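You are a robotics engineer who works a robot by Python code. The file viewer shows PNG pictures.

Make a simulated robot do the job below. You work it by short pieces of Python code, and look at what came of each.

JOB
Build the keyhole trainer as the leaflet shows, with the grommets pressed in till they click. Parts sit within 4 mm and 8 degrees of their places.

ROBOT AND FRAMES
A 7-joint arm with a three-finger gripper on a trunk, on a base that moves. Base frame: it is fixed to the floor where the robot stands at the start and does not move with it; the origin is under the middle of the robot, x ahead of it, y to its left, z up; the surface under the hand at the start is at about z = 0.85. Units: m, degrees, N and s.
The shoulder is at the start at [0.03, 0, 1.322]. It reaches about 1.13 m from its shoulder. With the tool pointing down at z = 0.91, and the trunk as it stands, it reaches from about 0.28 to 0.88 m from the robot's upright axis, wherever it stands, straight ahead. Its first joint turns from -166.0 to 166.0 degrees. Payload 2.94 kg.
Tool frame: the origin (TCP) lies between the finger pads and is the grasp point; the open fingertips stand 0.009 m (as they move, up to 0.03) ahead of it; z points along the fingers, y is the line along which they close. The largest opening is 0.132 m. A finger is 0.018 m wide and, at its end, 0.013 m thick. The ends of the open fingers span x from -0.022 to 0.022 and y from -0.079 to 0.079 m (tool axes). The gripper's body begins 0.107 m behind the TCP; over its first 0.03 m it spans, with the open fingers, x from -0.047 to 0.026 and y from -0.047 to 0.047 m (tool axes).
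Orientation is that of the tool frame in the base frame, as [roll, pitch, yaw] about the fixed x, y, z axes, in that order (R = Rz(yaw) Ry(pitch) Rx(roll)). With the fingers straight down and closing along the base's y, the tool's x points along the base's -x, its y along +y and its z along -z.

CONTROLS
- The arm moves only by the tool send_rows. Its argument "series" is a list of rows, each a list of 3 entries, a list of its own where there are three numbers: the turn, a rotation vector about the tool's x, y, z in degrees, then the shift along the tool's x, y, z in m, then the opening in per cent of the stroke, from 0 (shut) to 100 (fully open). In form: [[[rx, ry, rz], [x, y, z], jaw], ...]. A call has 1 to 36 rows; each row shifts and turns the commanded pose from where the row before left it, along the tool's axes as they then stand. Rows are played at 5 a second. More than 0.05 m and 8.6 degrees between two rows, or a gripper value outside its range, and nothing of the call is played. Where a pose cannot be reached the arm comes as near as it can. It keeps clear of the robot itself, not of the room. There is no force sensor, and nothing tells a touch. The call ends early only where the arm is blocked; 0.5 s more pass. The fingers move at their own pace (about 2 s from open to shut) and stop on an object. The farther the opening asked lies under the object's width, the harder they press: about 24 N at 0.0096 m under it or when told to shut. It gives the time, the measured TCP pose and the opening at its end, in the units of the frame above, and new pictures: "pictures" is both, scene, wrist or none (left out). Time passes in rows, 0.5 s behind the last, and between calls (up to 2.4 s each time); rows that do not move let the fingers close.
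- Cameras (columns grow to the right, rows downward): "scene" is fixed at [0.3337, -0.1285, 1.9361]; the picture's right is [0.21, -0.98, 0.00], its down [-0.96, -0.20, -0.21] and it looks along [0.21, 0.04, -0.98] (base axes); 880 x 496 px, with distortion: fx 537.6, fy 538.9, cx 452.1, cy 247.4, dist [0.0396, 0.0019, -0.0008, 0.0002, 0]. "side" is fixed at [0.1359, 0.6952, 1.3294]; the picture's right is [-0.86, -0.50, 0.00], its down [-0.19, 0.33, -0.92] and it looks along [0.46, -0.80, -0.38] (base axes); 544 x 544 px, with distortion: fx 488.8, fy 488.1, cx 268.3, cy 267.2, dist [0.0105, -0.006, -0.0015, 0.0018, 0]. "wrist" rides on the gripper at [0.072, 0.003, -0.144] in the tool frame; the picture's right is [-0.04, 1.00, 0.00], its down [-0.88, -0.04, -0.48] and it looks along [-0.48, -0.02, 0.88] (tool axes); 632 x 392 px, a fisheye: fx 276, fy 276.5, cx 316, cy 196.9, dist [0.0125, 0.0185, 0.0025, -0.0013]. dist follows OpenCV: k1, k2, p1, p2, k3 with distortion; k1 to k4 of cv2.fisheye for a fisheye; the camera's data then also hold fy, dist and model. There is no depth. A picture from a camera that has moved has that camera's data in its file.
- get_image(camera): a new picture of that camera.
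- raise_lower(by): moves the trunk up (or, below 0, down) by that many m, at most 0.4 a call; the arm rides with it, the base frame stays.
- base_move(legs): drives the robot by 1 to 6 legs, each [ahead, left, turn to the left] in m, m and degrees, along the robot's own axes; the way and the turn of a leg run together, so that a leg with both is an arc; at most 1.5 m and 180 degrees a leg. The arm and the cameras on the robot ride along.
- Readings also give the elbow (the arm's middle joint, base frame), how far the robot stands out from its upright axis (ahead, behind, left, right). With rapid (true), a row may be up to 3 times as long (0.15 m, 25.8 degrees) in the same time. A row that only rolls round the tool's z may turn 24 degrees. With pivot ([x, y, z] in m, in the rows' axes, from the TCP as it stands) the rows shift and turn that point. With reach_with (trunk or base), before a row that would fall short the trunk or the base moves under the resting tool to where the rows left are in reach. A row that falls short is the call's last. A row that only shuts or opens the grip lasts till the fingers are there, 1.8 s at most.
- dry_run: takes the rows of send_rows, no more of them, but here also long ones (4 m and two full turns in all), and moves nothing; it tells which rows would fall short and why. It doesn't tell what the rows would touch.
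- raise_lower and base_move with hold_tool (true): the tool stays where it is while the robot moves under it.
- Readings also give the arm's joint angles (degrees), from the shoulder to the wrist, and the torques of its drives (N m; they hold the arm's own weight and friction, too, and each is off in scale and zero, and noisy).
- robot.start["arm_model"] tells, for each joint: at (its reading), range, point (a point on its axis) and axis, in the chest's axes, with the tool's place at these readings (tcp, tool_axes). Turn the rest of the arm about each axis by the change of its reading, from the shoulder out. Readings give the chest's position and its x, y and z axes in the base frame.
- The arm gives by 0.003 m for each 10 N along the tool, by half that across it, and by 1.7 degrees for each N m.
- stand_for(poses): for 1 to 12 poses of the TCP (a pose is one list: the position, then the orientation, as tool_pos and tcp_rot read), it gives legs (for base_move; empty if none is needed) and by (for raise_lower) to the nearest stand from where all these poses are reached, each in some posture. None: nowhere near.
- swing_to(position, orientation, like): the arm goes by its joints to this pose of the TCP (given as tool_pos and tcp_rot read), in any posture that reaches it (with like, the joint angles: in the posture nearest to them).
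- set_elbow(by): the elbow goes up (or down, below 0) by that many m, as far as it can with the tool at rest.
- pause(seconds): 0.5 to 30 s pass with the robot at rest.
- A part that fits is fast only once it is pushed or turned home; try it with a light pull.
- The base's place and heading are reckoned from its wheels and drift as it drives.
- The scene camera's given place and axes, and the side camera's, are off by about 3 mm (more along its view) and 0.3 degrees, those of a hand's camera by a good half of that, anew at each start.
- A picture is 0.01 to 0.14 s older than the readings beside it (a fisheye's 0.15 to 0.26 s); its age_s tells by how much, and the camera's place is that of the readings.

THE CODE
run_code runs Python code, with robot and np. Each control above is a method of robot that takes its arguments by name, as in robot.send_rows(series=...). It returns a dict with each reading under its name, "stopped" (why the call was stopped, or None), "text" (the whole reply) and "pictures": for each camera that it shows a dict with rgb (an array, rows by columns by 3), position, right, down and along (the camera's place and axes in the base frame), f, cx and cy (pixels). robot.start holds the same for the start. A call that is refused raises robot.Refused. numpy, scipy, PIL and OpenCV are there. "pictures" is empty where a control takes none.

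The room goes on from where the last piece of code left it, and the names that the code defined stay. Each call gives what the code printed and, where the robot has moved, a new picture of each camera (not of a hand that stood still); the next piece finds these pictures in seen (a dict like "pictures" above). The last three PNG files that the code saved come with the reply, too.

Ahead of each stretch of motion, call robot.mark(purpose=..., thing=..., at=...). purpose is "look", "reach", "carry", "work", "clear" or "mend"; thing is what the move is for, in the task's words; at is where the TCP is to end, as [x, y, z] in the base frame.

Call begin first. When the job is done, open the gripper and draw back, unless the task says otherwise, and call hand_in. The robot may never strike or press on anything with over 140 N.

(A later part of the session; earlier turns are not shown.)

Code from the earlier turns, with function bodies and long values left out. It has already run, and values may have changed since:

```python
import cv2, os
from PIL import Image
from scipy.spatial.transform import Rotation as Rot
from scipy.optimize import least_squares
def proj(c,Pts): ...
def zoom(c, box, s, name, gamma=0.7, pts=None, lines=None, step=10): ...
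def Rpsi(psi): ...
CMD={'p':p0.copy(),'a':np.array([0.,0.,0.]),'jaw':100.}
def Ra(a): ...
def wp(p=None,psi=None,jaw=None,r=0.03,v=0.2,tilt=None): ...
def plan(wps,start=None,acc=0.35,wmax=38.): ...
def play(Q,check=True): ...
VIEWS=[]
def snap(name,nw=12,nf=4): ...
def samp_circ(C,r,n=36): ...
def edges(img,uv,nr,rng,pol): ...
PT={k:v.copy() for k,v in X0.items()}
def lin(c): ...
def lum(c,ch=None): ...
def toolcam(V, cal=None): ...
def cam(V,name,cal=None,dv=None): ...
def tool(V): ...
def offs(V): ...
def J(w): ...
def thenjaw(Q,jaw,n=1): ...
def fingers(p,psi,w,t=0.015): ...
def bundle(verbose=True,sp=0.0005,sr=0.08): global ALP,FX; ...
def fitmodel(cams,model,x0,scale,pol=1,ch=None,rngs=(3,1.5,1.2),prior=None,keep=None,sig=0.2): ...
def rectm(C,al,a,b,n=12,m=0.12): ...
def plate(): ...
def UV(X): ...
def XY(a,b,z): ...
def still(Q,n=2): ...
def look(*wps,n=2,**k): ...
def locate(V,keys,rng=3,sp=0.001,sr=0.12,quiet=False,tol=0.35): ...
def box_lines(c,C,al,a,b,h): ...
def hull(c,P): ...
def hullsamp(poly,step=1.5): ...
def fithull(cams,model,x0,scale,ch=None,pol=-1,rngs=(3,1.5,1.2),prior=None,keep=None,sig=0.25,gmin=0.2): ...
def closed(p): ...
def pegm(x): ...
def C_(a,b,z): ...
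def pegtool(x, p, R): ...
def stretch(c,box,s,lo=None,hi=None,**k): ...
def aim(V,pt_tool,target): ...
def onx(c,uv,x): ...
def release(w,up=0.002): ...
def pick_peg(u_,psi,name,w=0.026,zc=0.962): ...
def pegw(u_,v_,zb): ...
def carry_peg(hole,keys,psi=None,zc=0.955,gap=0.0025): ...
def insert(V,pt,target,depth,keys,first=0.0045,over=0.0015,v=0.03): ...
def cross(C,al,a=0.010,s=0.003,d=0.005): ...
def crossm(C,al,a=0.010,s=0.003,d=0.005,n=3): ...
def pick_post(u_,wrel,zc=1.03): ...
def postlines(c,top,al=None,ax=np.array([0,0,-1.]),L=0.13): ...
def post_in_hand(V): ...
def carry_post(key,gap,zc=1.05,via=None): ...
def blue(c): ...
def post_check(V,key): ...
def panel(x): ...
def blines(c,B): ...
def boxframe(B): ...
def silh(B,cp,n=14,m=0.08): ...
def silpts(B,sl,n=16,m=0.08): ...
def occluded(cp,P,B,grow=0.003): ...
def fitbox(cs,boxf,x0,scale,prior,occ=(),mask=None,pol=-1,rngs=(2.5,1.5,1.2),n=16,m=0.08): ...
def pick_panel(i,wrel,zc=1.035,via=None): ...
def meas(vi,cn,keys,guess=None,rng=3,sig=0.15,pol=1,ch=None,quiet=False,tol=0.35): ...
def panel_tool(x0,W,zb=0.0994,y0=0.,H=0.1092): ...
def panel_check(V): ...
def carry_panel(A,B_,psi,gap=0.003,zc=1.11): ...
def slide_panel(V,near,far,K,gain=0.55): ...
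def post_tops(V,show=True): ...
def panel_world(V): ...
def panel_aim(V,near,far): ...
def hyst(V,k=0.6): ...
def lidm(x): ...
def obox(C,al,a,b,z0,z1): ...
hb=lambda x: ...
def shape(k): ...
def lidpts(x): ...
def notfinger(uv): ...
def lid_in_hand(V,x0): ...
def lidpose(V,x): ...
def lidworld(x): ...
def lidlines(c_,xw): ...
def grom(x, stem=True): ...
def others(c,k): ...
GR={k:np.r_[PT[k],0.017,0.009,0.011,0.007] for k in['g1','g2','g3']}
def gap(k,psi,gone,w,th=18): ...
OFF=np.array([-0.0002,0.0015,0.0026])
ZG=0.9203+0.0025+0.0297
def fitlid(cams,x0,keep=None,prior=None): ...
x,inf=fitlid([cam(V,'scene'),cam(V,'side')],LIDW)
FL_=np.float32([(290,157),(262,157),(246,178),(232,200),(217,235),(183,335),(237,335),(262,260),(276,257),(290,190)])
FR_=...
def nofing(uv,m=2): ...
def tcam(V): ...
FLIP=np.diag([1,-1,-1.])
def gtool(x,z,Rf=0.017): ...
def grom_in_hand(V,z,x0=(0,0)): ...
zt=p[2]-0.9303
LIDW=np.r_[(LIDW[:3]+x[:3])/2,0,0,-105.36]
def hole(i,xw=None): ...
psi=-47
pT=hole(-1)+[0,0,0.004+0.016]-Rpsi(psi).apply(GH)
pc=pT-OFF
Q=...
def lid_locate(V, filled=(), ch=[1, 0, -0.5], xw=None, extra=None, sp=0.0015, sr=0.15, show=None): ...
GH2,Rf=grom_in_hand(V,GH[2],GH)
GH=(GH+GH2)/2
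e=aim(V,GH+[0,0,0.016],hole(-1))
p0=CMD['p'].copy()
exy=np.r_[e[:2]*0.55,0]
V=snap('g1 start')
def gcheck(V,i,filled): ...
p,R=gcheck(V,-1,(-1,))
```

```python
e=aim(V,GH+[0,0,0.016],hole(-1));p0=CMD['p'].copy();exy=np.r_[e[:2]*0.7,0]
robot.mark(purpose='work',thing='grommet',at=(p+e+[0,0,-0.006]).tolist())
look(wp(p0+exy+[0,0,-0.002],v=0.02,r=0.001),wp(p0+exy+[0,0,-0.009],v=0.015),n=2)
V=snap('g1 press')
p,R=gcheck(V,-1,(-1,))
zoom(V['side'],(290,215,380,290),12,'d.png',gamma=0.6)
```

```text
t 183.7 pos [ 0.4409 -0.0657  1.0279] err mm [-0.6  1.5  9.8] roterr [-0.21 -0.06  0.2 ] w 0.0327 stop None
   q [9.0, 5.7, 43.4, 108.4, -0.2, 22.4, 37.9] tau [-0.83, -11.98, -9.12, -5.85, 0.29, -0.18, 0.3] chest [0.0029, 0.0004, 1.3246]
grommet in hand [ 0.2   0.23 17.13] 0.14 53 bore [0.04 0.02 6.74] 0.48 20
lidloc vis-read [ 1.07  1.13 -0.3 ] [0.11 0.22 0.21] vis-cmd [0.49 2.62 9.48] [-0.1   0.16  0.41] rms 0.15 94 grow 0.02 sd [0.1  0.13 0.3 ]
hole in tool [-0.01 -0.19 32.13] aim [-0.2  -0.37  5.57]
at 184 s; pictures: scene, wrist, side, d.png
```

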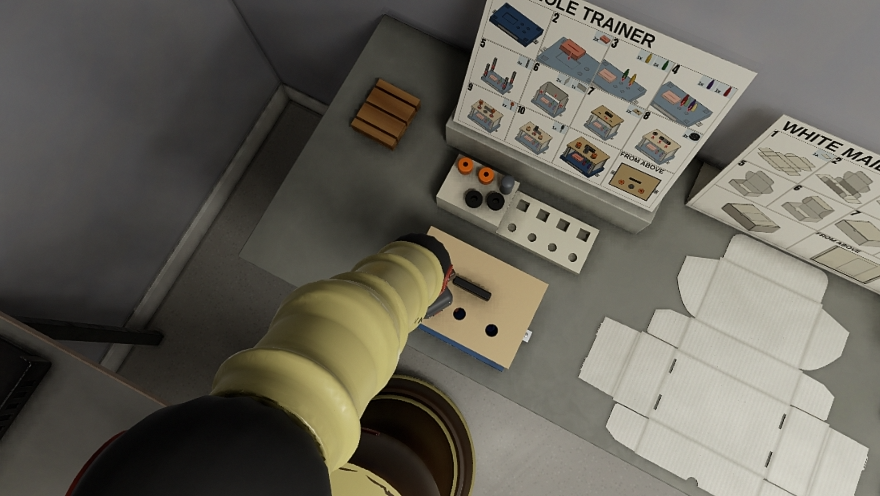

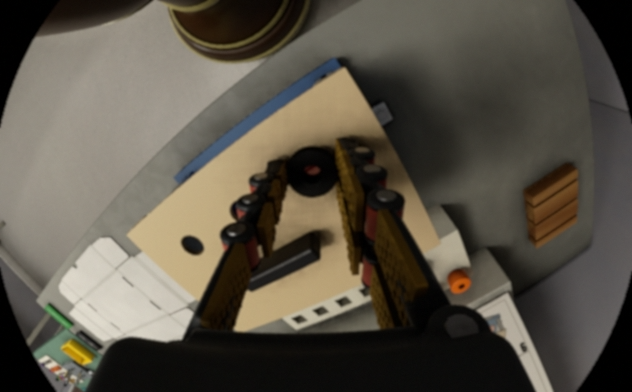

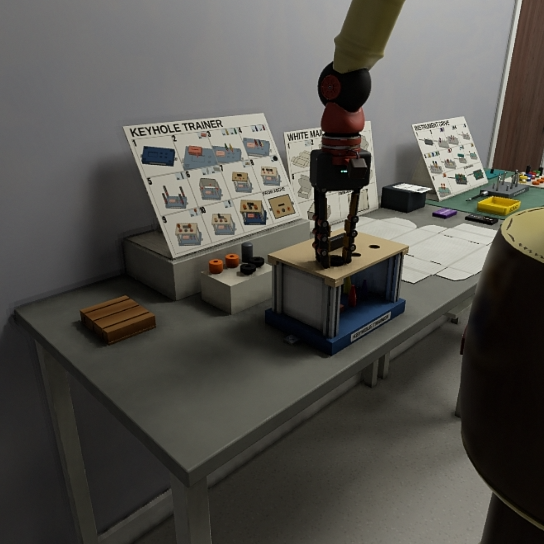

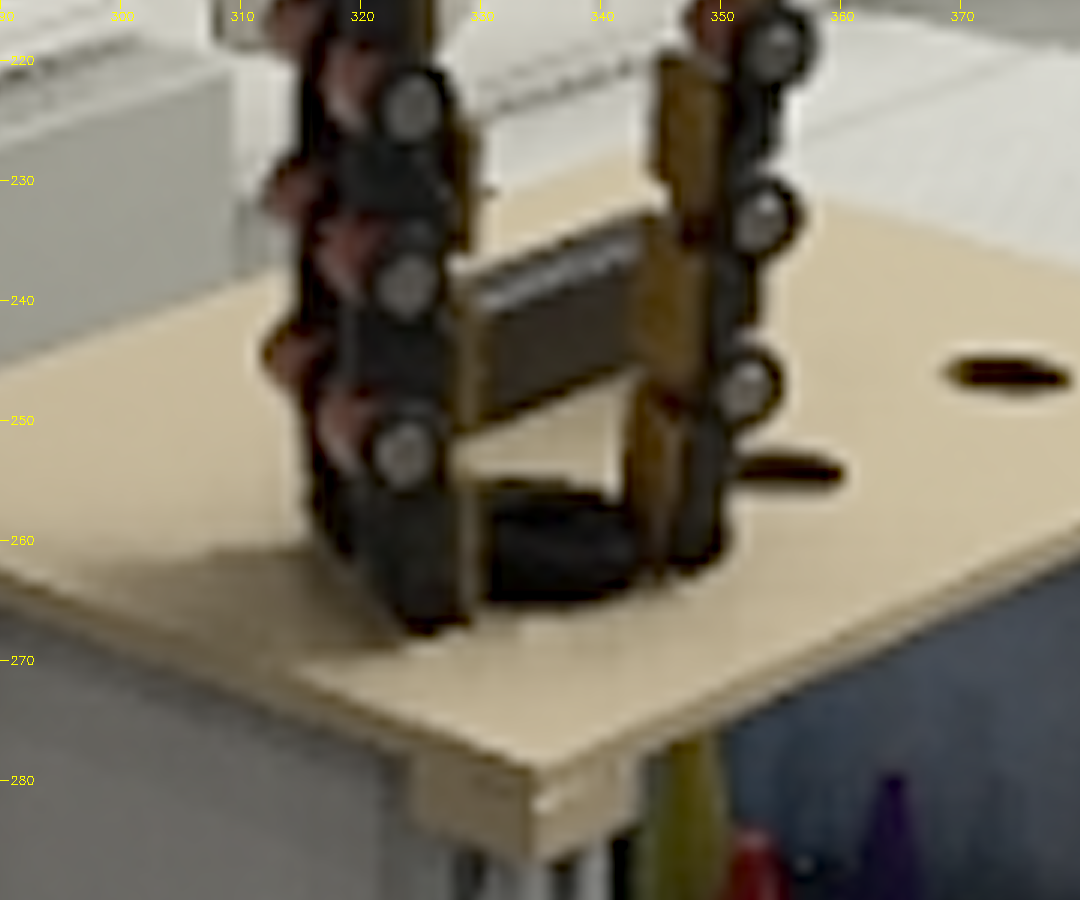

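```python
Vp=V;p0=CMD['p'].copy()
robot.mark(purpose='work',thing='grommet',at=(p+[0,0,0.003]).tolist())
look(wp(p0+[0,0,0.0102],v=0.02),n=2)
V=snap('g1 pull')
p,R=gcheck(V,-1,(-1,))
def sidelid(V):
    c=cam(V,'side');lin(V['side']);c=cam(V,'side')
    x,inf=fitmodel([c],lambda x,j:lidworld(np.r_[LIDW[:2],x[0],x[1],x[2],LIDW[5]]),[LIDW[2],0,0],[.001,1,1],pol=-1,ch=[1,0,-1],rngs=(3,1.5,1.2))
    xw=np.r_[LIDW[:2],x,LIDW[5]]
    print('side: lid z %.2f'%(x[0]*1000),np.round(x[1:],2),'holes z',[round(hole(i,xw)[2]*1000,2) for i in(-1,0,1)],round(inf['rms'],2),inf['n'])
sidelid(Vp);sidelid(V)
a=zoom(Vp['side'],(260,225,420,295),7,None,gamma=0.6);b=zoom(V['side'],(260,225,420,295),7,None,gamma=0.6)
Image.fromarray(np.vstack([a,b])).save('d.png')
```

```text
t 184.8 pos [ 0.4417 -0.0654  1.0299] err mm [0.2 1.8 1.6] roterr [-0.06  0.21  0.3 ] w 0.0327 stop None
   q [9.1, 5.0, 43.2, 109.0, -0.2, 22.8, 37.8] tau [-1.2, -20.02, -15.99, -8.31, 0.2, 0.38, 0.26] chest [0.0045, 0.0008, 1.3246]
grommet in hand [ 0.22  0.22 17.12] 0.12 52 bore [0.15 0.1  6.89] 0.28 18
lidloc vis-read [ 0.19  0.99 -1.87] [-0.43 -0.19  0.07] vis-cmd [ 0.41  2.78 -0.28] [-0.5   0.02  0.37] rms 0.15 95 grow 0.04 sd [0.1  0.15 0.37]
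hole in tool [ 0.03 -0.14 32.56] aim [-0.21 -0.27  5.14]
side: lid z 995.49 [ 0.21 -0.17] holes z [np.float64(995.17), np.float64(995.36), np.float64(995.54)] 0.28 126
side: lid z 997.28 [-0.26  0.25] holes z [np.float64(997.71), np.float64(997.44), np.float64(997.16)] 0.42 120
at 185 s; pictures: scene, wrist, side, d.png
```

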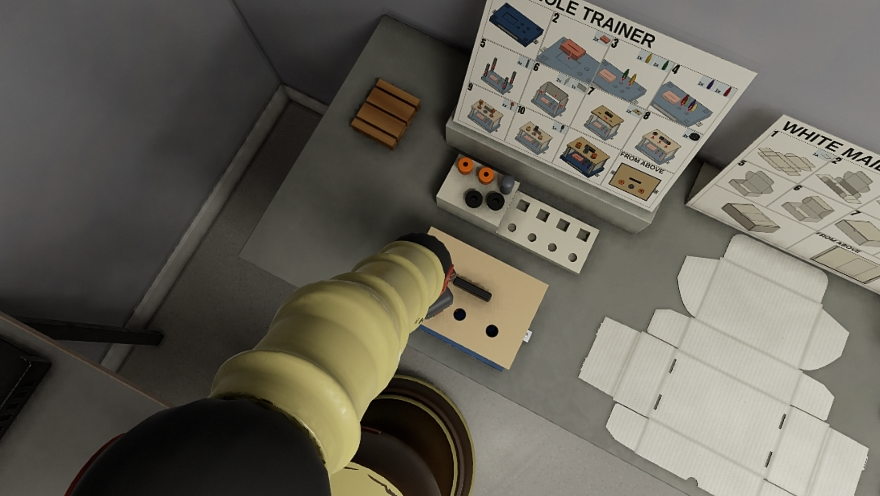

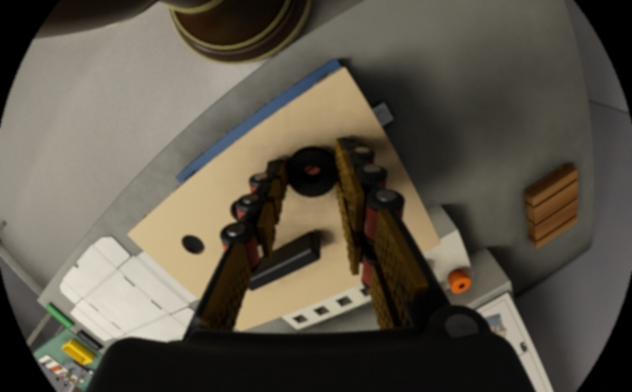

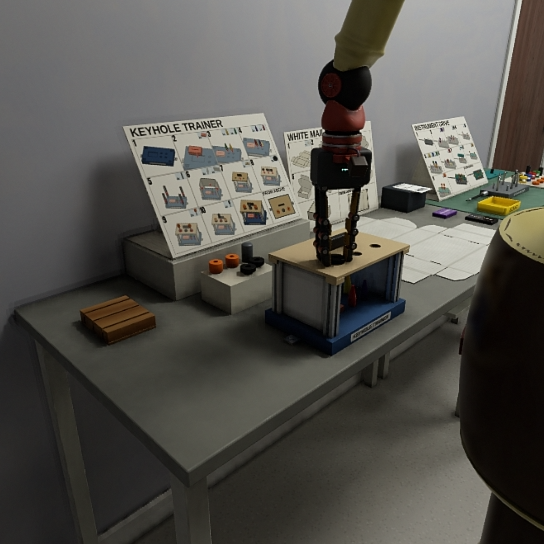

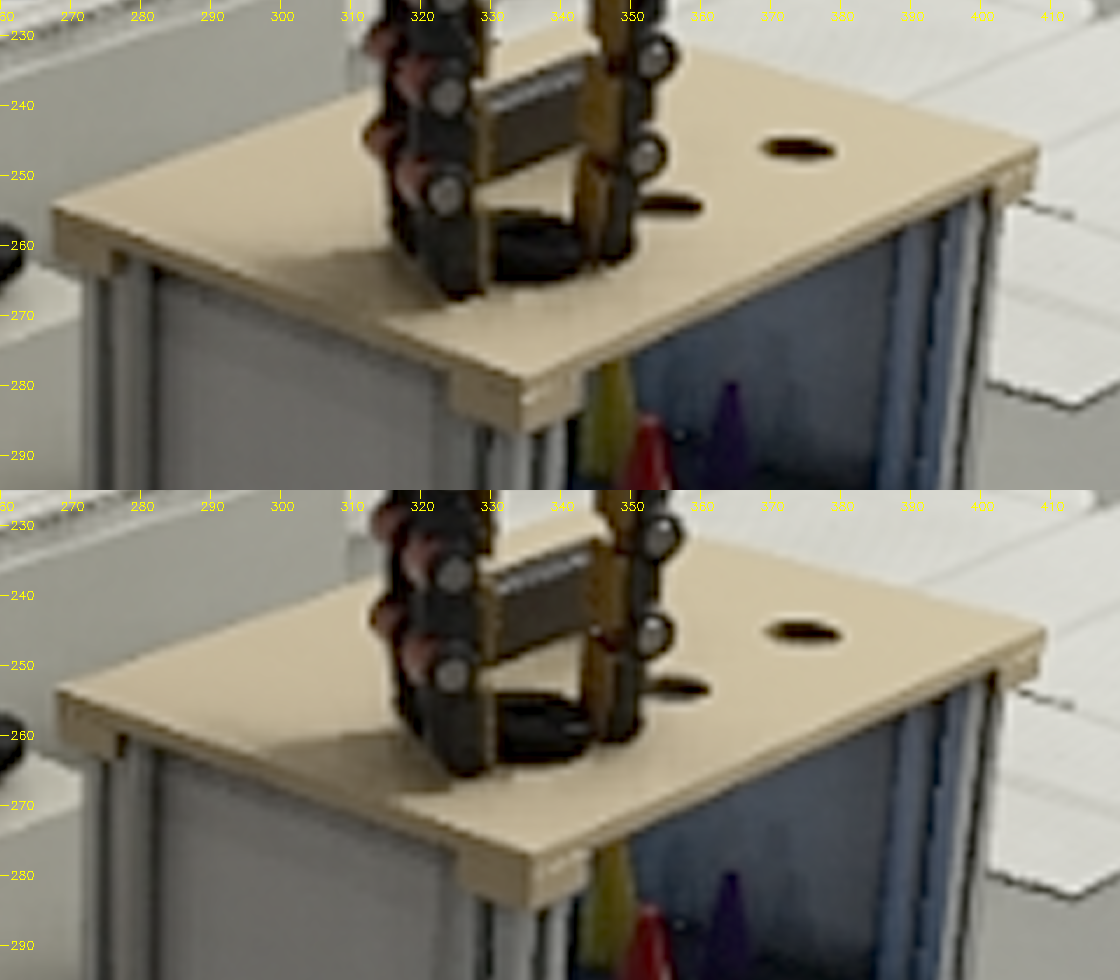

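```python
p0=CMD['p'].copy()
robot.mark(purpose='work',thing='grommet',at=(hole(-1)+[0,0,0.032]).tolist())
Q=plan([wp(p0+[0,0,-0.0045],v=0.02)]);play(Q)
robot.mark(purpose='clear',thing='grommet',at=(hole(-1)+[0,0,0.07]).tolist())
play(np.array([np.r_[CMD['p'],CMD['a'],J(0.0415)]]))
OFF=np.array([-0.0002,0.0018,0.0024])
pg=PT['g2'].copy();pg[2]=ZG
robot.mark(purpose='reach',thing='grommet',at=pg.tolist())
pc=pg-OFF;p0=CMD['p'].copy()
Q=plan([wp(np.r_[p0[:2],1.068],v=0.12,r=0.014),wp(np.r_[pc[:2],1.064],psi=-47,v=0.2,r=0.05),wp(pc+[0,0,0.024],v=0.12)])
for q in Q: print(np.round(UV(q[:3])*1000,1),np.round(q[3:],1))
play(still(Q,3))
V=snap('over g2')
zoom(V['wrist'],(0,0,632,392),2,'w.png',step=50)
```

```text
t 185.9 pos [ 0.4412 -0.0651  1.027 ] err mm [-0.3  2.1  3.2] roterr [-0.21  0.08  0.2 ] w 0.0327 stop None
   q [9.1, 5.3, 43.4, 108.8, -0.4, 22.3, 38.0] tau [-0.48, -17.66, -13.78, -7.26, 0.26, 0.15, 0.21] chest [0.0045, 0.0015, 1.3234]
t 186.6 pos [ 0.441  -0.0663  1.0284] err mm [-0.5  0.9  4.6] roterr [-0.14  0.    0.2 ] w 0.0416 stop None
   q [9.3, 5.4, 43.5, 108.8, -0.3, 22.2, 37.7] tau [-1.46, -18.26, -14.14, -7.63, 0.39, 0.14, 0.36] chest [0.0043, 0.0, 1.3234]
[ -58.7  -35.2 1031.5] [-47.    0.    0.   31.4]
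[ -58.7  -35.2 1051.9] [-47.    0.    0.   31.4]
[ -60.1  -17.  1067.7] [-47.    0.    0.   31.4]
[ -63.    21.6 1067. ] [-47.    0.    0.   31.4]
[ -66.    60.6 1066.2] [-47.    0.    0.   31.4]
[ -69.    99.6 1065.5] [-47.    0.    0.   31.4]
[ -72.   138.6 1064.6] [-47.    0.    0.   31.4]
[ -74.4  169.7 1051.4] [-47.    0.    0.   31.4]
[ -75.2  181.  1026.1] [-47.    0.    0.   31.4]
[ -75.3  181.9 1002.2] [-47.    0.    0.   31.4]
[-75.3 181.9 981.8] [-47.    0.    0.   31.4]
[-75.3 181.9 974.1] [-47.    0.    0.   31.4]
t 190.2 pos [ 0.655  -0.1074  0.9762] err mm [-0.1  1.9  2.1] roterr [-0.21  0.08  0.2 ] w 0.0416 stop None
   q [9.8, 34.3, 33.2, 76.0, -0.3, 36.2, 37.3] tau [-1.61, -31.9, -18.77, -10.48, 0.23, 0.3, 0.2] chest [0.0067, 0.0004, 1.3244]
at 190 s; pictures: scene, wrist, side, w.png
```

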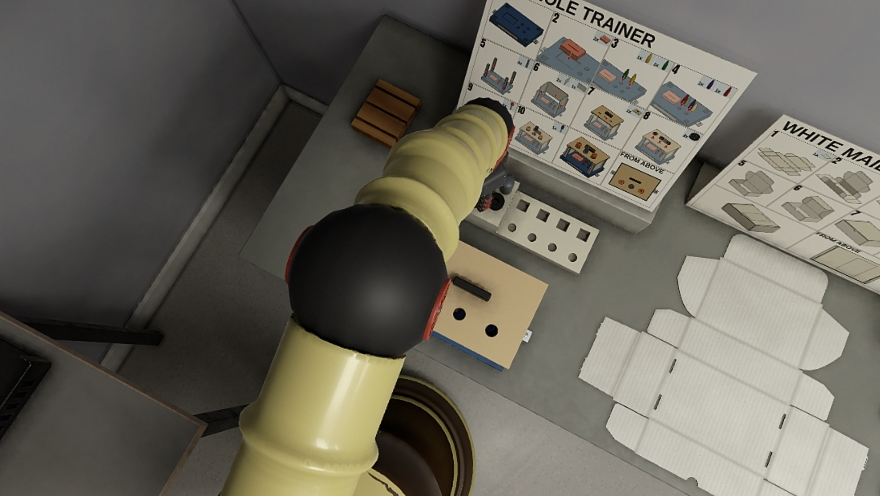

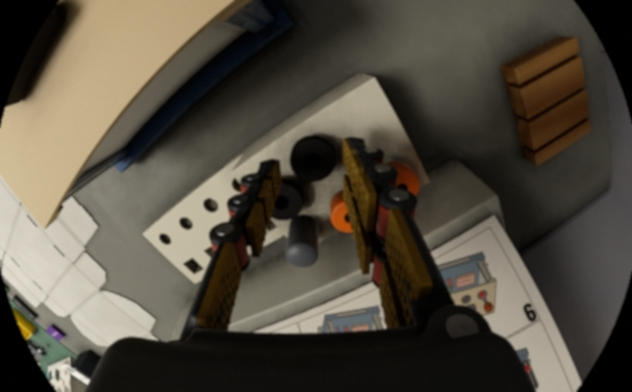

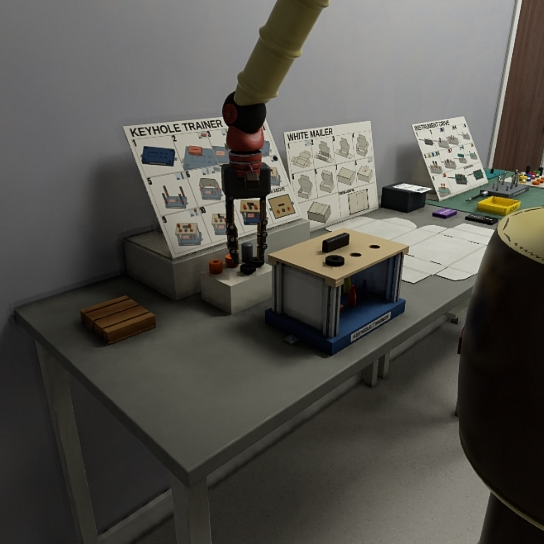

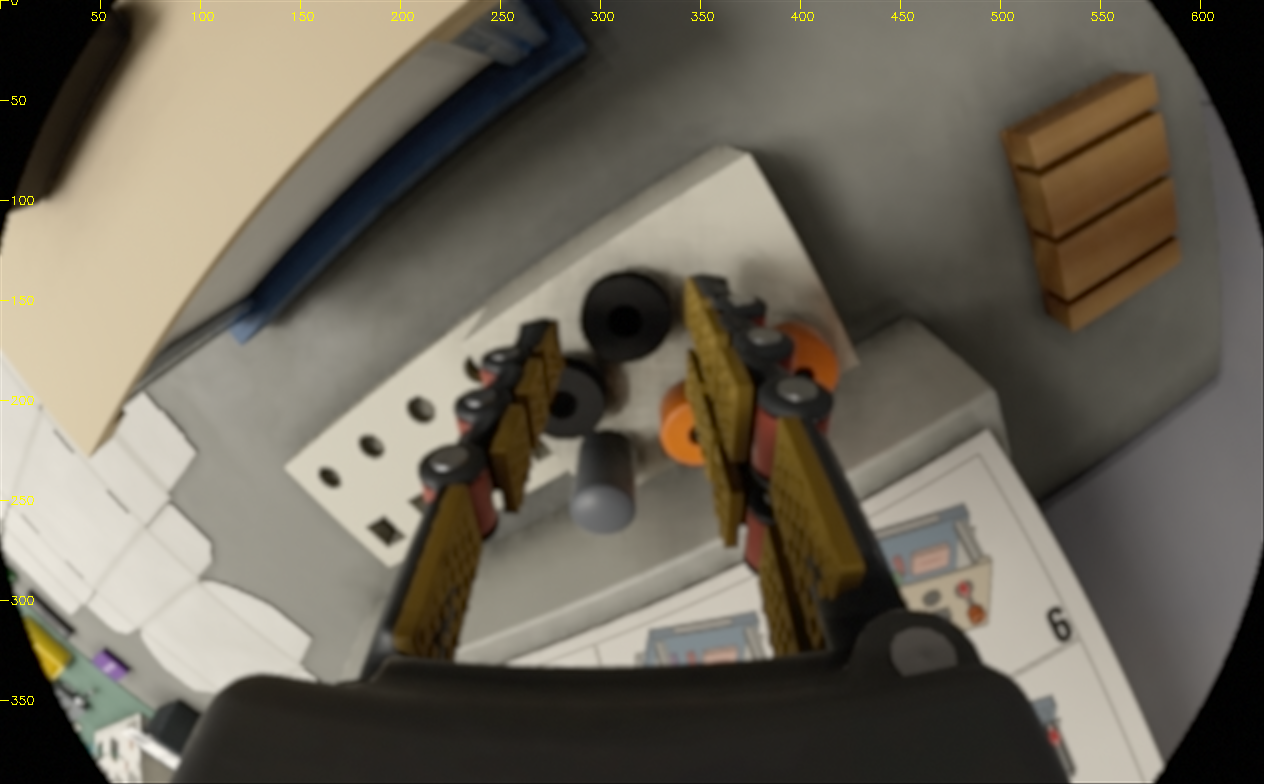

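```python
p,R=locate(V,['q1','q2','q3','r3'],rng=4)
def gfit(V,k):
    cw=cam(V,'wrist');p,R=tool(V)
    x,inf=fithull([cw],lambda x:grom(np.r_[x[:2],GR[k][2],x[2],GR[k][4:]],False),np.r_[GR[k][:2],0.0171],[.001]*3,pol=1)
    print(k,np.round(UV(np.r_[x[:2],GR[k][2]])*1000,2),round(x[2]*1000,2),'in tool',np.round(R.inv().apply(np.r_[x[:2],GR[k][2]]-p)*1000,2),round(inf['rms'],2),inf['n'])
    return np.r_[x[:2],GR[k][2]]
gx=gfit(V,'g2')
def lidnow(V,filled):
    cams=[cam(V,'scene'),cam(V,'side')];use=np.ones(168,bool)
    for i in filled: use[96+24*(i+1):96+24*(i+2)]=False
    x,inf=fitmodel(cams,lambda x,j:lidworld(x),LIDW,[.001]*3+[1]*3,pol=-1,ch=[1,0,-0.5],rngs=(3,1.5,1.2),keep=lambda uv,j:use)
    print('lid',np.round(UV(x[:3])*1000,2),np.round(x[3:],2),round(inf['rms'],2),inf['n']);return x
x=lidnow(V,(-1,));x=lidnow(VIEWS[61],(-1,))
cs=cam(V,'side')
zoom(cs,(300,235,390,285),12,'d.png',gamma=0.6,lines=[closed(hull(cs,grom(np.r_[hole(-1)+[0,0,0.010],GR['g1'][3:]],False))[0])])
```

```text
67 wrist q1 [210.17 204.95] d [-0.08 -0.5 ] grow 0.26 rms 0.10 n 1.00 
67 wrist q2 [185.44 223.06] d [-0.03 -0.41] grow 0.20 rms 0.07 n 1.00 
67 wrist q3 [164.57 238.65] d [-0.22 -0.35] grow 0.11 rms 0.10 n 1.00 
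67 wrist r3 [192.79 265.8 ] d [-0.22 -0.34] grow 0.34 rms 0.09 n 1.00 
vis-read [ 0.26 -0.44  0.07] [ 0.02 -0.01  0.04] vis-cmd [0.15 1.44 2.17] [-0.19  0.07  0.24] res [-0.01  0.04 -0.1  -0.01  0.05 -0.04  0.06  0.01]
g2 [-77.25 181.48 930.33] 17.12 in tool [ 0.5   0.5  45.94] 0.11 55
lid [  0.72  -0.12 995.44] [   0.12   -0.02 -105.26] 0.29 235
lid [  0.98   0.35 995.41] [   0.11   -0.08 -105.43] 0.3 261
at 190 s; pictures: d.png
```

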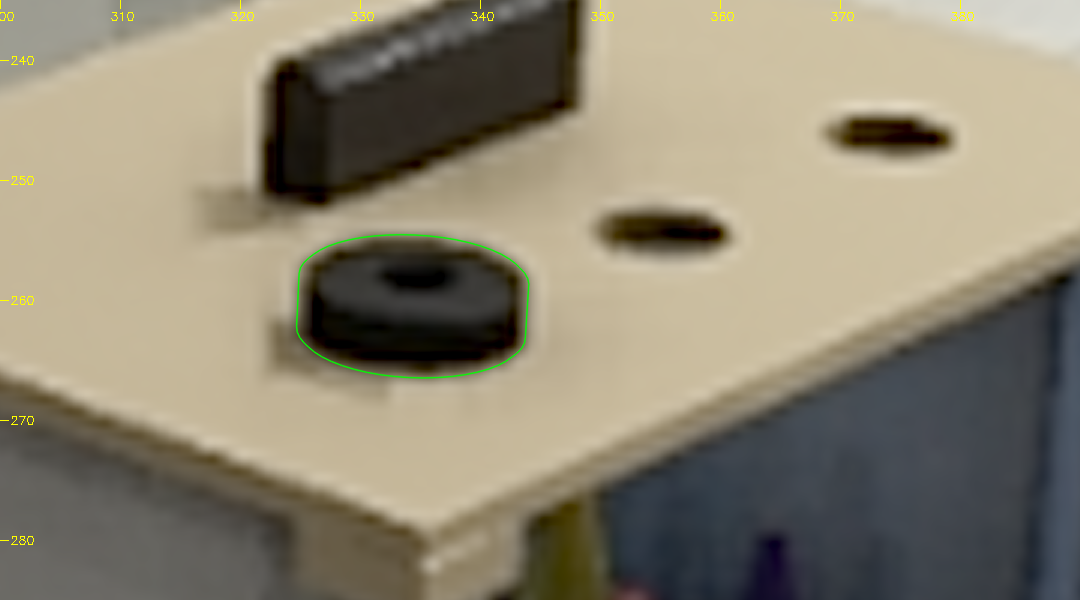

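```python
LIDW[:3]=XY(0.00055,0.0000,0.99547);LIDW[5]=-105.24
def gripdown(V,tgt,name,gain=0.6):
    p,R=tool(V);e=tgt-p;print('e',e*1000)
    p0=CMD['p'].copy();exy=np.r_[e[:2]*gain,0]
    robot.mark(purpose='reach',thing=name,at=tgt.tolist())
    Q=plan([wp(p0+exy+[0,0,-0.006],v=0.05,r=0.003),wp(p0+exy+[0,0,e[2]],v=0.05)])
    play(still(thenjaw(Q,0,1),2))
    return snap('grip '+name)
V=gripdown(V,np.r_[gx[:2],ZG],'grommet')
p,R=locate(V,['q1','q2','q3','r3'],rng=4,quiet=True);print(np.round(UV(p)*1000,2))
GH,Rf=grom_in_hand(V,p[2]-0.9303);print(GH)
zoom(V['wrist'],(200,80,430,300),5,'w.png',step=20,gamma=0.6)
```

```text
e [ -0.0277   0.5537 -23.7696]
t 192.5 pos [ 0.6546 -0.1083  0.9527] err mm [-0.5  0.6  2.4] roterr [-0.15 -0.28  0.2 ] w 0.0323 stop None
   q [9.9, 36.3, 33.9, 75.1, 0.0, 34.2, 36.9] tau [-1.13, -32.96, -18.31, -9.75, 0.38, 0.18, 0.27] chest [0.0068, 0.0004, 1.3244]
vis-read [ 0.25  0.33 -0.03] [0.03 0.   0.03] vis-cmd [-0.24  0.98  2.34] [-0.12 -0.28  0.23] res [-0.    0.04 -0.04 -0.04 -0.07 -0.03  0.13  0.01]
[-76.49 181.29 952.67]
grommet in hand [-0.02  0.72 17.11] 0.18 33 bore [-0.16  0.62  6.85] 0.45 21
[-0.      0.0007  0.0224]
at 193 s; pictures: scene, wrist, side, w.png
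```

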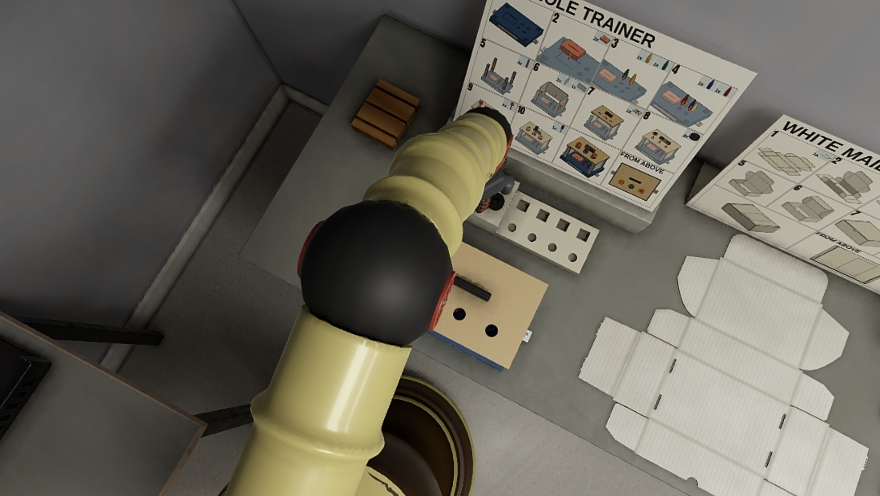

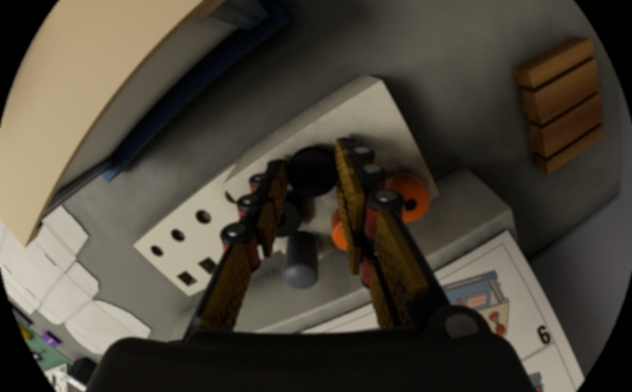

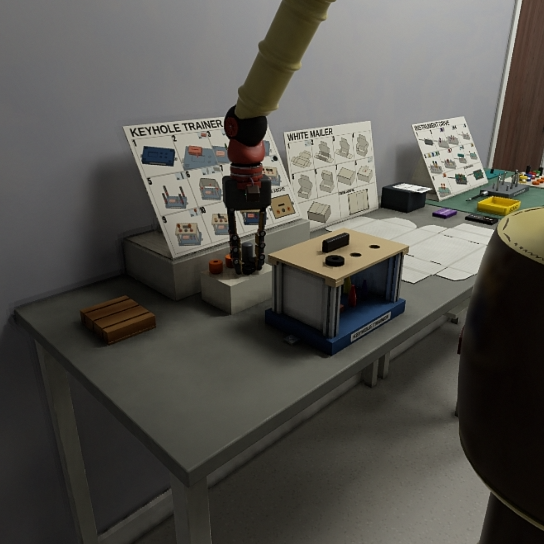

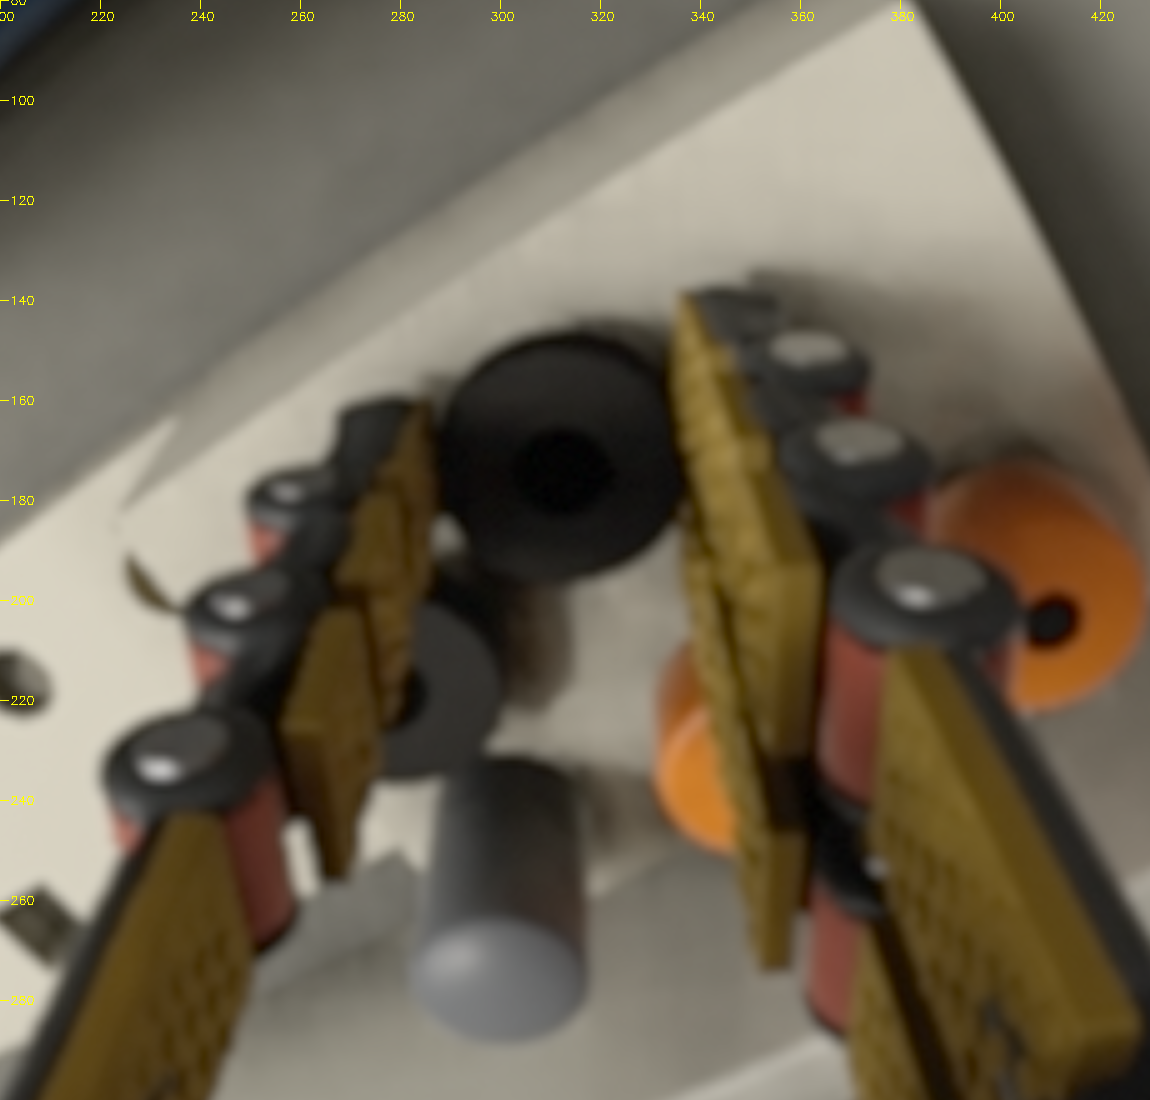

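```python
def carry_g(i,psi,off):
    pT=hole(i)+[0,0,0.0035+0.016]-Rpsi(psi).apply(GH);pc=pT-off;p0=CMD['p'].copy()
    robot.mark(purpose='carry',thing='grommet',at=(pT-[0,0,0.0095]).tolist())
    Q=plan([wp(p0+[0,0,0.036],v=0.1,r=0.005),wp(np.r_[p0[:2],1.069],v=0.2,r=0.04),wp(np.r_[pc[:2],1.069],psi=psi,v=0.2,r=0.02),wp(pc,v=0.08)])
    for q in Q: print(np.round(UV(q[:3])*1000,1),np.round(q[3:],1))
    play(still(Q,3))
    return snap('hov g')
V=carry_g(1,-25,np.array([0.0003,0.0022,0.003]))
GH2,Rf=grom_in_hand(V,GH[2],GH)
p,R=lid_locate(V,filled=(-1,1),ch=[1,0,-1],show='w.png')
print('hole in tool',np.round(R.inv().apply(hole(1)-p)*1000,2),'aim',np.round(aim(V,GH2+[0,0,0.016],hole(1))*1000,2))
```

```text
[-75.6 181.8 957.4] [-47.   0.   0.   0.]
[-75.6 181.8 974.9] [-47.   0.   0.   0.]
[-75.6 181.8 996.3] [-47.   0.   0.   0.]
[ -75.6  181.8 1029.2] [-47.   0.   0.   0.]
[ -68.   170.  1062.3] [-45.8   0.    0.    0. ]
[ -48.2  139.6 1069. ] [-42.7   0.    0.    0. ]
[ -27.8  108.2 1069. ] [-39.5   0.    0.    0. ]
[  -7.3   76.8 1069. ] [-36.4   0.    0.    0. ]
[  13.1   45.3 1069. ] [-33.2   0.    0.    0. ]
[  33.5   13.9 1069. ] [-30.   0.   0.   0.]
[  53.4  -16.7 1069. ] [-26.9   0.    0.    0. ]
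[  65.   -34.5 1057.4] [-25.1   0.    0.    0. ]
[  65.6  -35.4 1041.4] [-25.   0.   0.   0.]
[  65.6  -35.4 1034.3] [-25.   0.   0.   0.]
t 196.1 pos [ 0.4082 -0.1872  1.0373] err mm [ 0.2 -0.3  3. ] roterr [ 0.08  0.18 -0.1 ] w 0.0323 stop None
   q [26.5, 4.8, 42.9, 108.3, 0.2, 24.1, -1.5] tau [-0.92, -19.12, -14.68, -7.98, 0.25, 0.32, 0.23] chest [0.0053, -0.0009, 1.323]
grommet in hand [-0.05  0.75 17.11] 0.11 51 bore [0.46 0.6  6.96] 0.34 16
lidloc vis-read [-0.97  0.27  0.52] [0.09 0.06 0.15] vis-cmd [-0.76 -0.01  3.48] [0.17 0.24 0.05] rms 0.16 83 grow 0.25 sd [0.12 0.14 0.24]
hole in tool [-0.27  3.14 42.35] aim [ 1.19  2.08 -3.98]
at 196 s; pictures: scene, wrist, side, w.png
```

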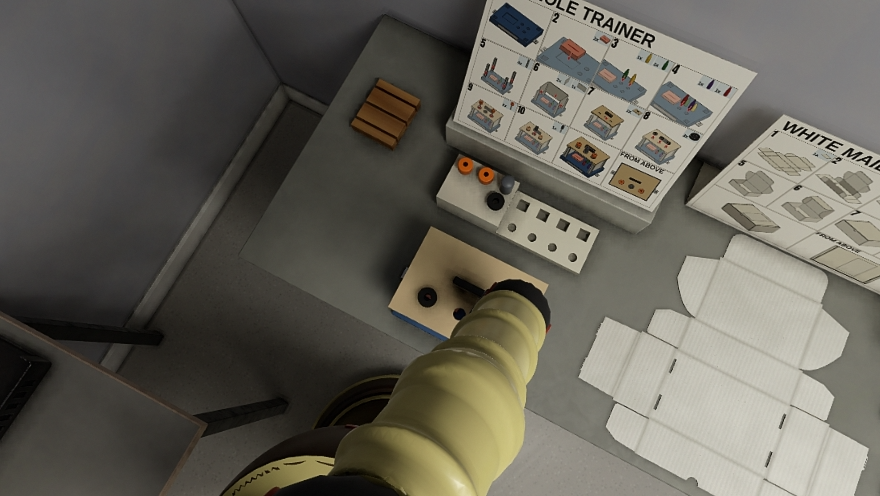

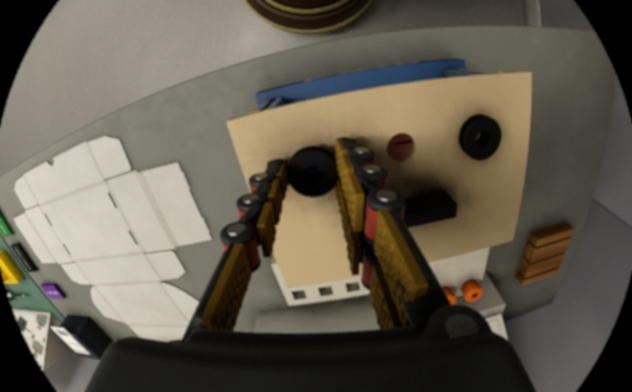

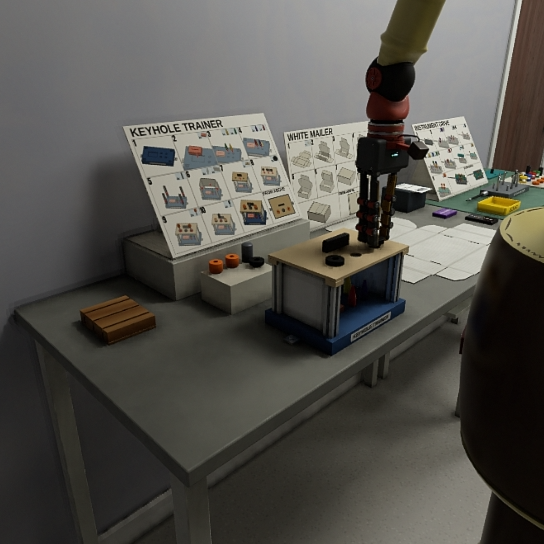

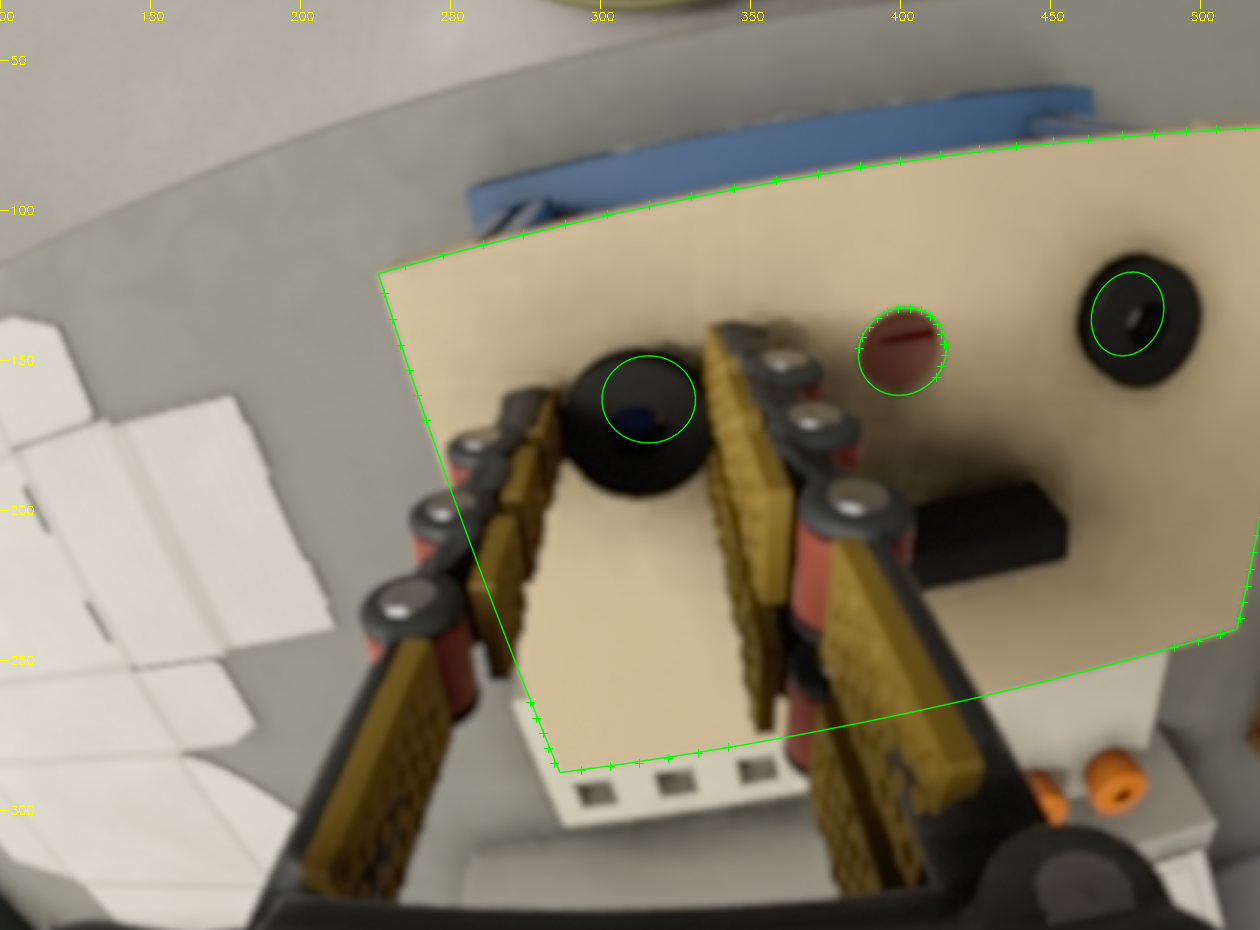

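```python
GH=(GH+GH2)/2
e=aim(V,GH+[0,0,0.016],hole(1));p0=CMD['p'].copy();exy=np.r_[e[:2]*0.55,0]
robot.mark(purpose='carry',thing='grommet',at=(p+e+[0,0,-0.006]).tolist())
look(wp(p0+exy+[0,0,e[2]+0.0013],v=0.02),n=2)
V=snap('g2 near')
p,R=gcheck(V,1,(-1,1))
```

```text
t 196.8 pos [ 0.4068 -0.1867  1.034 ] err mm [-1.9 -0.9  2.3] roterr [ 0.08  0.18 -0.1 ] w 0.0323 stop None
   q [26.4, 4.9, 43.1, 108.3, 0.2, 23.7, -1.4] tau [-0.61, -19.54, -15.06, -7.17, 0.35, 0.37, 0.22] chest [0.0053, -0.0008, 1.323]
grommet in hand [-0.05  0.76 17.12] 0.11 51 bore [-0.13  0.66  6.79] 0.31 20
lidloc vis-read [1.01 0.91 0.94] [0.07 0.1  0.17] vis-cmd [-0.84 -0.02  3.27] [0.15 0.28 0.07] rms 0.16 79 grow 0.30 sd [0.12 0.14 0.24]
hole in tool [-0.23  1.88 39.47] aim [ 0.66  0.96 -1.1 ]
at 197 s; pictures: scene, wrist, side
```

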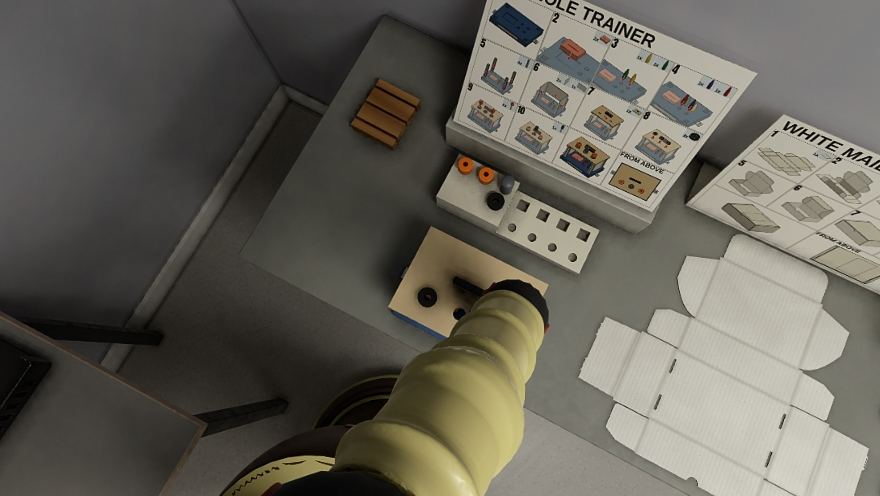

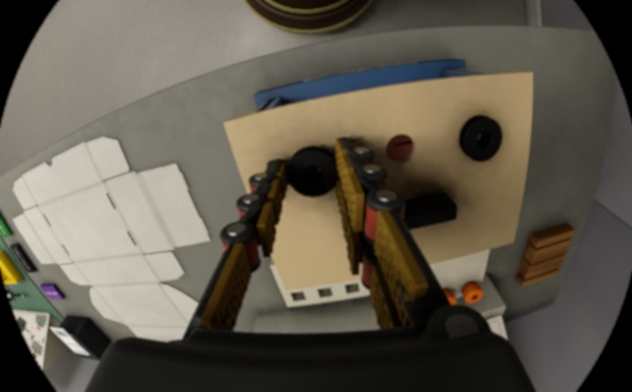

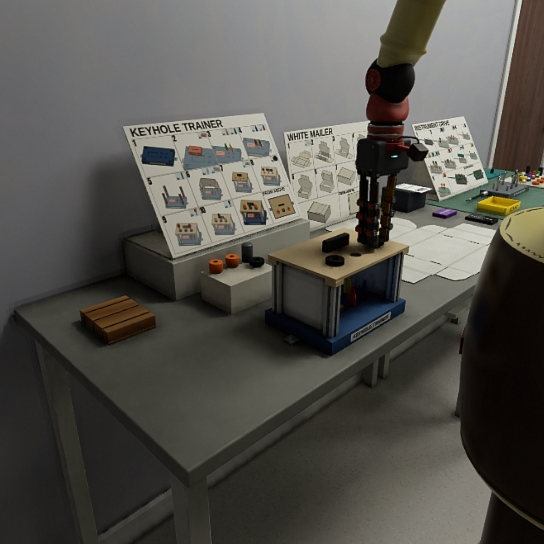

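```python
e=aim(V,GH+[0,0,0.016],hole(1));p0=CMD['p'].copy();exy=np.r_[e[:2]*0.75,0]
look(wp(p0+exy+[0,0,-0.0003],v=0.01,r=0.0003),wp(p0+exy+[0,0,e[2]-0.0025],v=0.015),n=2)
V=snap('g2 start')
p,R=gcheck(V,1,(-1,1))
```

```text
t 197.7 pos [ 0.4093 -0.1851  1.0308] err mm [ 0.2 -0.   2.7] roterr [ 0.08  0.18 -0.1 ] w 0.0323 stop None
   q [26.2, 5.4, 43.3, 108.0, 0.2, 23.3, -1.2] tau [-1.41, -18.99, -14.08, -8.42, 0.23, 0.26, 0.36] chest [0.0051, -0.0008, 1.323]
grommet in hand [-0.07  0.75 17.12] 0.12 50 bore [-0.27  0.72  6.8 ] 0.55 20
lidloc vis-read [-0.5   0.19  0.99] [0.15 0.09 0.14] vis-cmd [-0.34  0.15  3.72] [0.24 0.27 0.04] rms 0.19 79 grow 0.31 sd [0.12 0.15 0.24]
hole in tool [ 0.3   0.61 36.32] aim [-0.35  0.02  2.05]
at 198 s; pictures: scene, wrist, side
```

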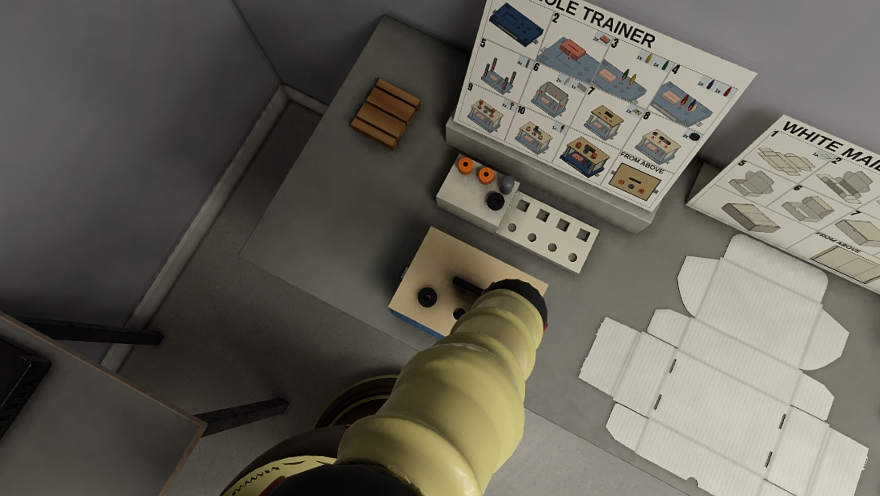

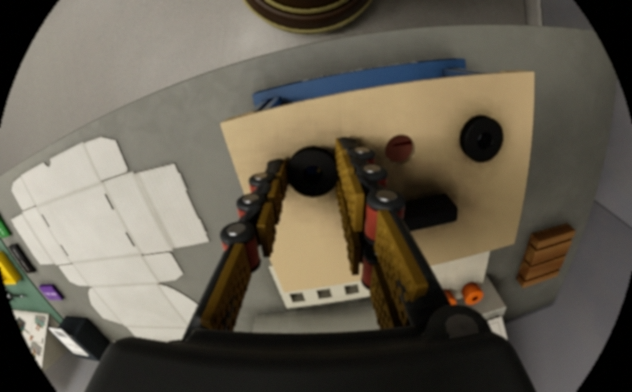

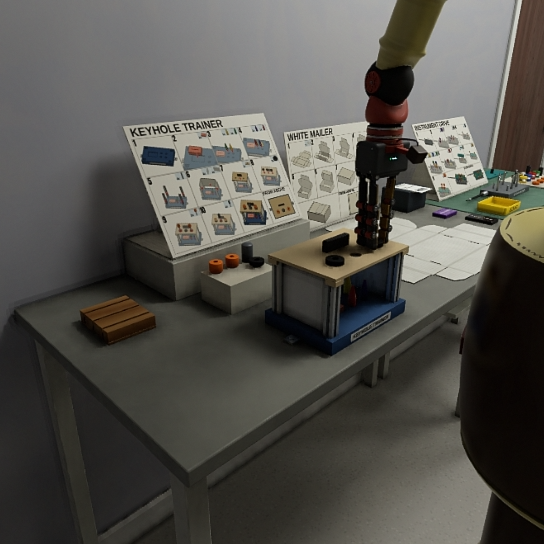

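```python
def press_pull(V,i,filled):
    p,R=tool(V);e=aim(V,GH+[0,0,0.016],hole(i));p0=CMD['p'].copy();exy=np.r_[e[:2]*0.7,0]
    rest=0.0057-e[2]
    robot.mark(purpose='work',thing='grommet',at=(p+e+[0,0,-0.006]).tolist())
    look(wp(p0+exy+[0,0,-0.002],v=0.02,r=0.001),wp(p0+exy+[0,0,-rest-0.0068],v=0.015),n=2)
    Vp=snap('g press');gcheck(Vp,i,filled);sidelid(Vp)
    if aim(Vp,GH+[0,0,0.016],hole(i))[2]<0.0045: print('NOT HOME');return Vp,None
    p0=CMD['p'].copy()
    robot.mark(purpose='work',thing='grommet',at=(p+e+[0,0,-0.0035]).tolist())
    look(wp(p0+[0,0,0.0102],v=0.02),n=2)
    V=snap('g pull');gcheck(V,i,filled);sidelid(V)
    a=zoom(Vp['side'],(260,220,420,295),7,None,gamma=0.6);b=zoom(V['side'],(260,220,420,295),7,None,gamma=0.6)
    Image.fromarray(np.vstack([a,b])).save('d.png')
    return Vp,V
Vp,V=press_pull(V,1,(-1,1))
```

```text
t 199.0 pos [ 0.4105 -0.184   1.0283] err mm [ 1.6  1.  10.7] roterr [ 0.04  0.09 -0.1 ] w 0.0323 stop None
   q [26.0, 6.0, 43.4, 107.5, 0.0, 23.1, -0.9] tau [-2.19, -12.88, -8.91, -5.9, 0.37, -0.4, 0.28] chest [0.0024, -0.001, 1.3241]
grommet in hand [-0.09  0.77 17.18] 0.12 58 bore [0.14 0.92 6.96] 0.45 20
lidloc vis-read [-2.05 -1.02 -0.09] [0.13 0.1  0.15] vis-cmd [-0.45  0.02 10.6 ] [0.17 0.19 0.05] rms 0.15 81 grow 0.19 sd [0.12 0.13 0.2 ]
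hole in tool [ 0.11  0.88 32.75] aim [-0.05  0.18  5.63]
side: lid z 995.70 [ 0.16 -0.14] holes z [np.float64(995.44), np.float64(995.6), np.float64(995.75)] 0.32 108
t 200.1 pos [ 0.4076 -0.184   1.0287] err mm [-1.3  1.   0.9] roterr [-0.1   0.49 -0.1 ] w 0.0323 stop None
   q [26.1, 5.4, 43.4, 108.0, -0.5, 23.2, -0.4] tau [-1.61, -20.96, -16.39, -8.58, 0.12, 0.4, 0.24] chest [0.0051, 0.0004, 1.3241]
grommet in hand [-0.11  0.78 17.19] 0.1 57 bore [-0.    0.84  6.81] 0.47 16
lidloc vis-read [ 0.9  -1.12 -0.5 ] [ 0.41 -0.23  0.17] vis-cmd [-0.41 -0.07  0.38] [0.31 0.26 0.07] rms 0.21 80 grow 0.22 sd [0.12 0.14 0.22]
hole in tool [ 0.12  0.9  32.73] aim [-0.05  0.18  5.64]
side: lid z 996.20 [-0.1  -0.26] holes z [np.float64(995.98), np.float64(996.27), np.float64(996.55)] 0.38 103
at 200 s; pictures: scene, wrist, side, d.png
```

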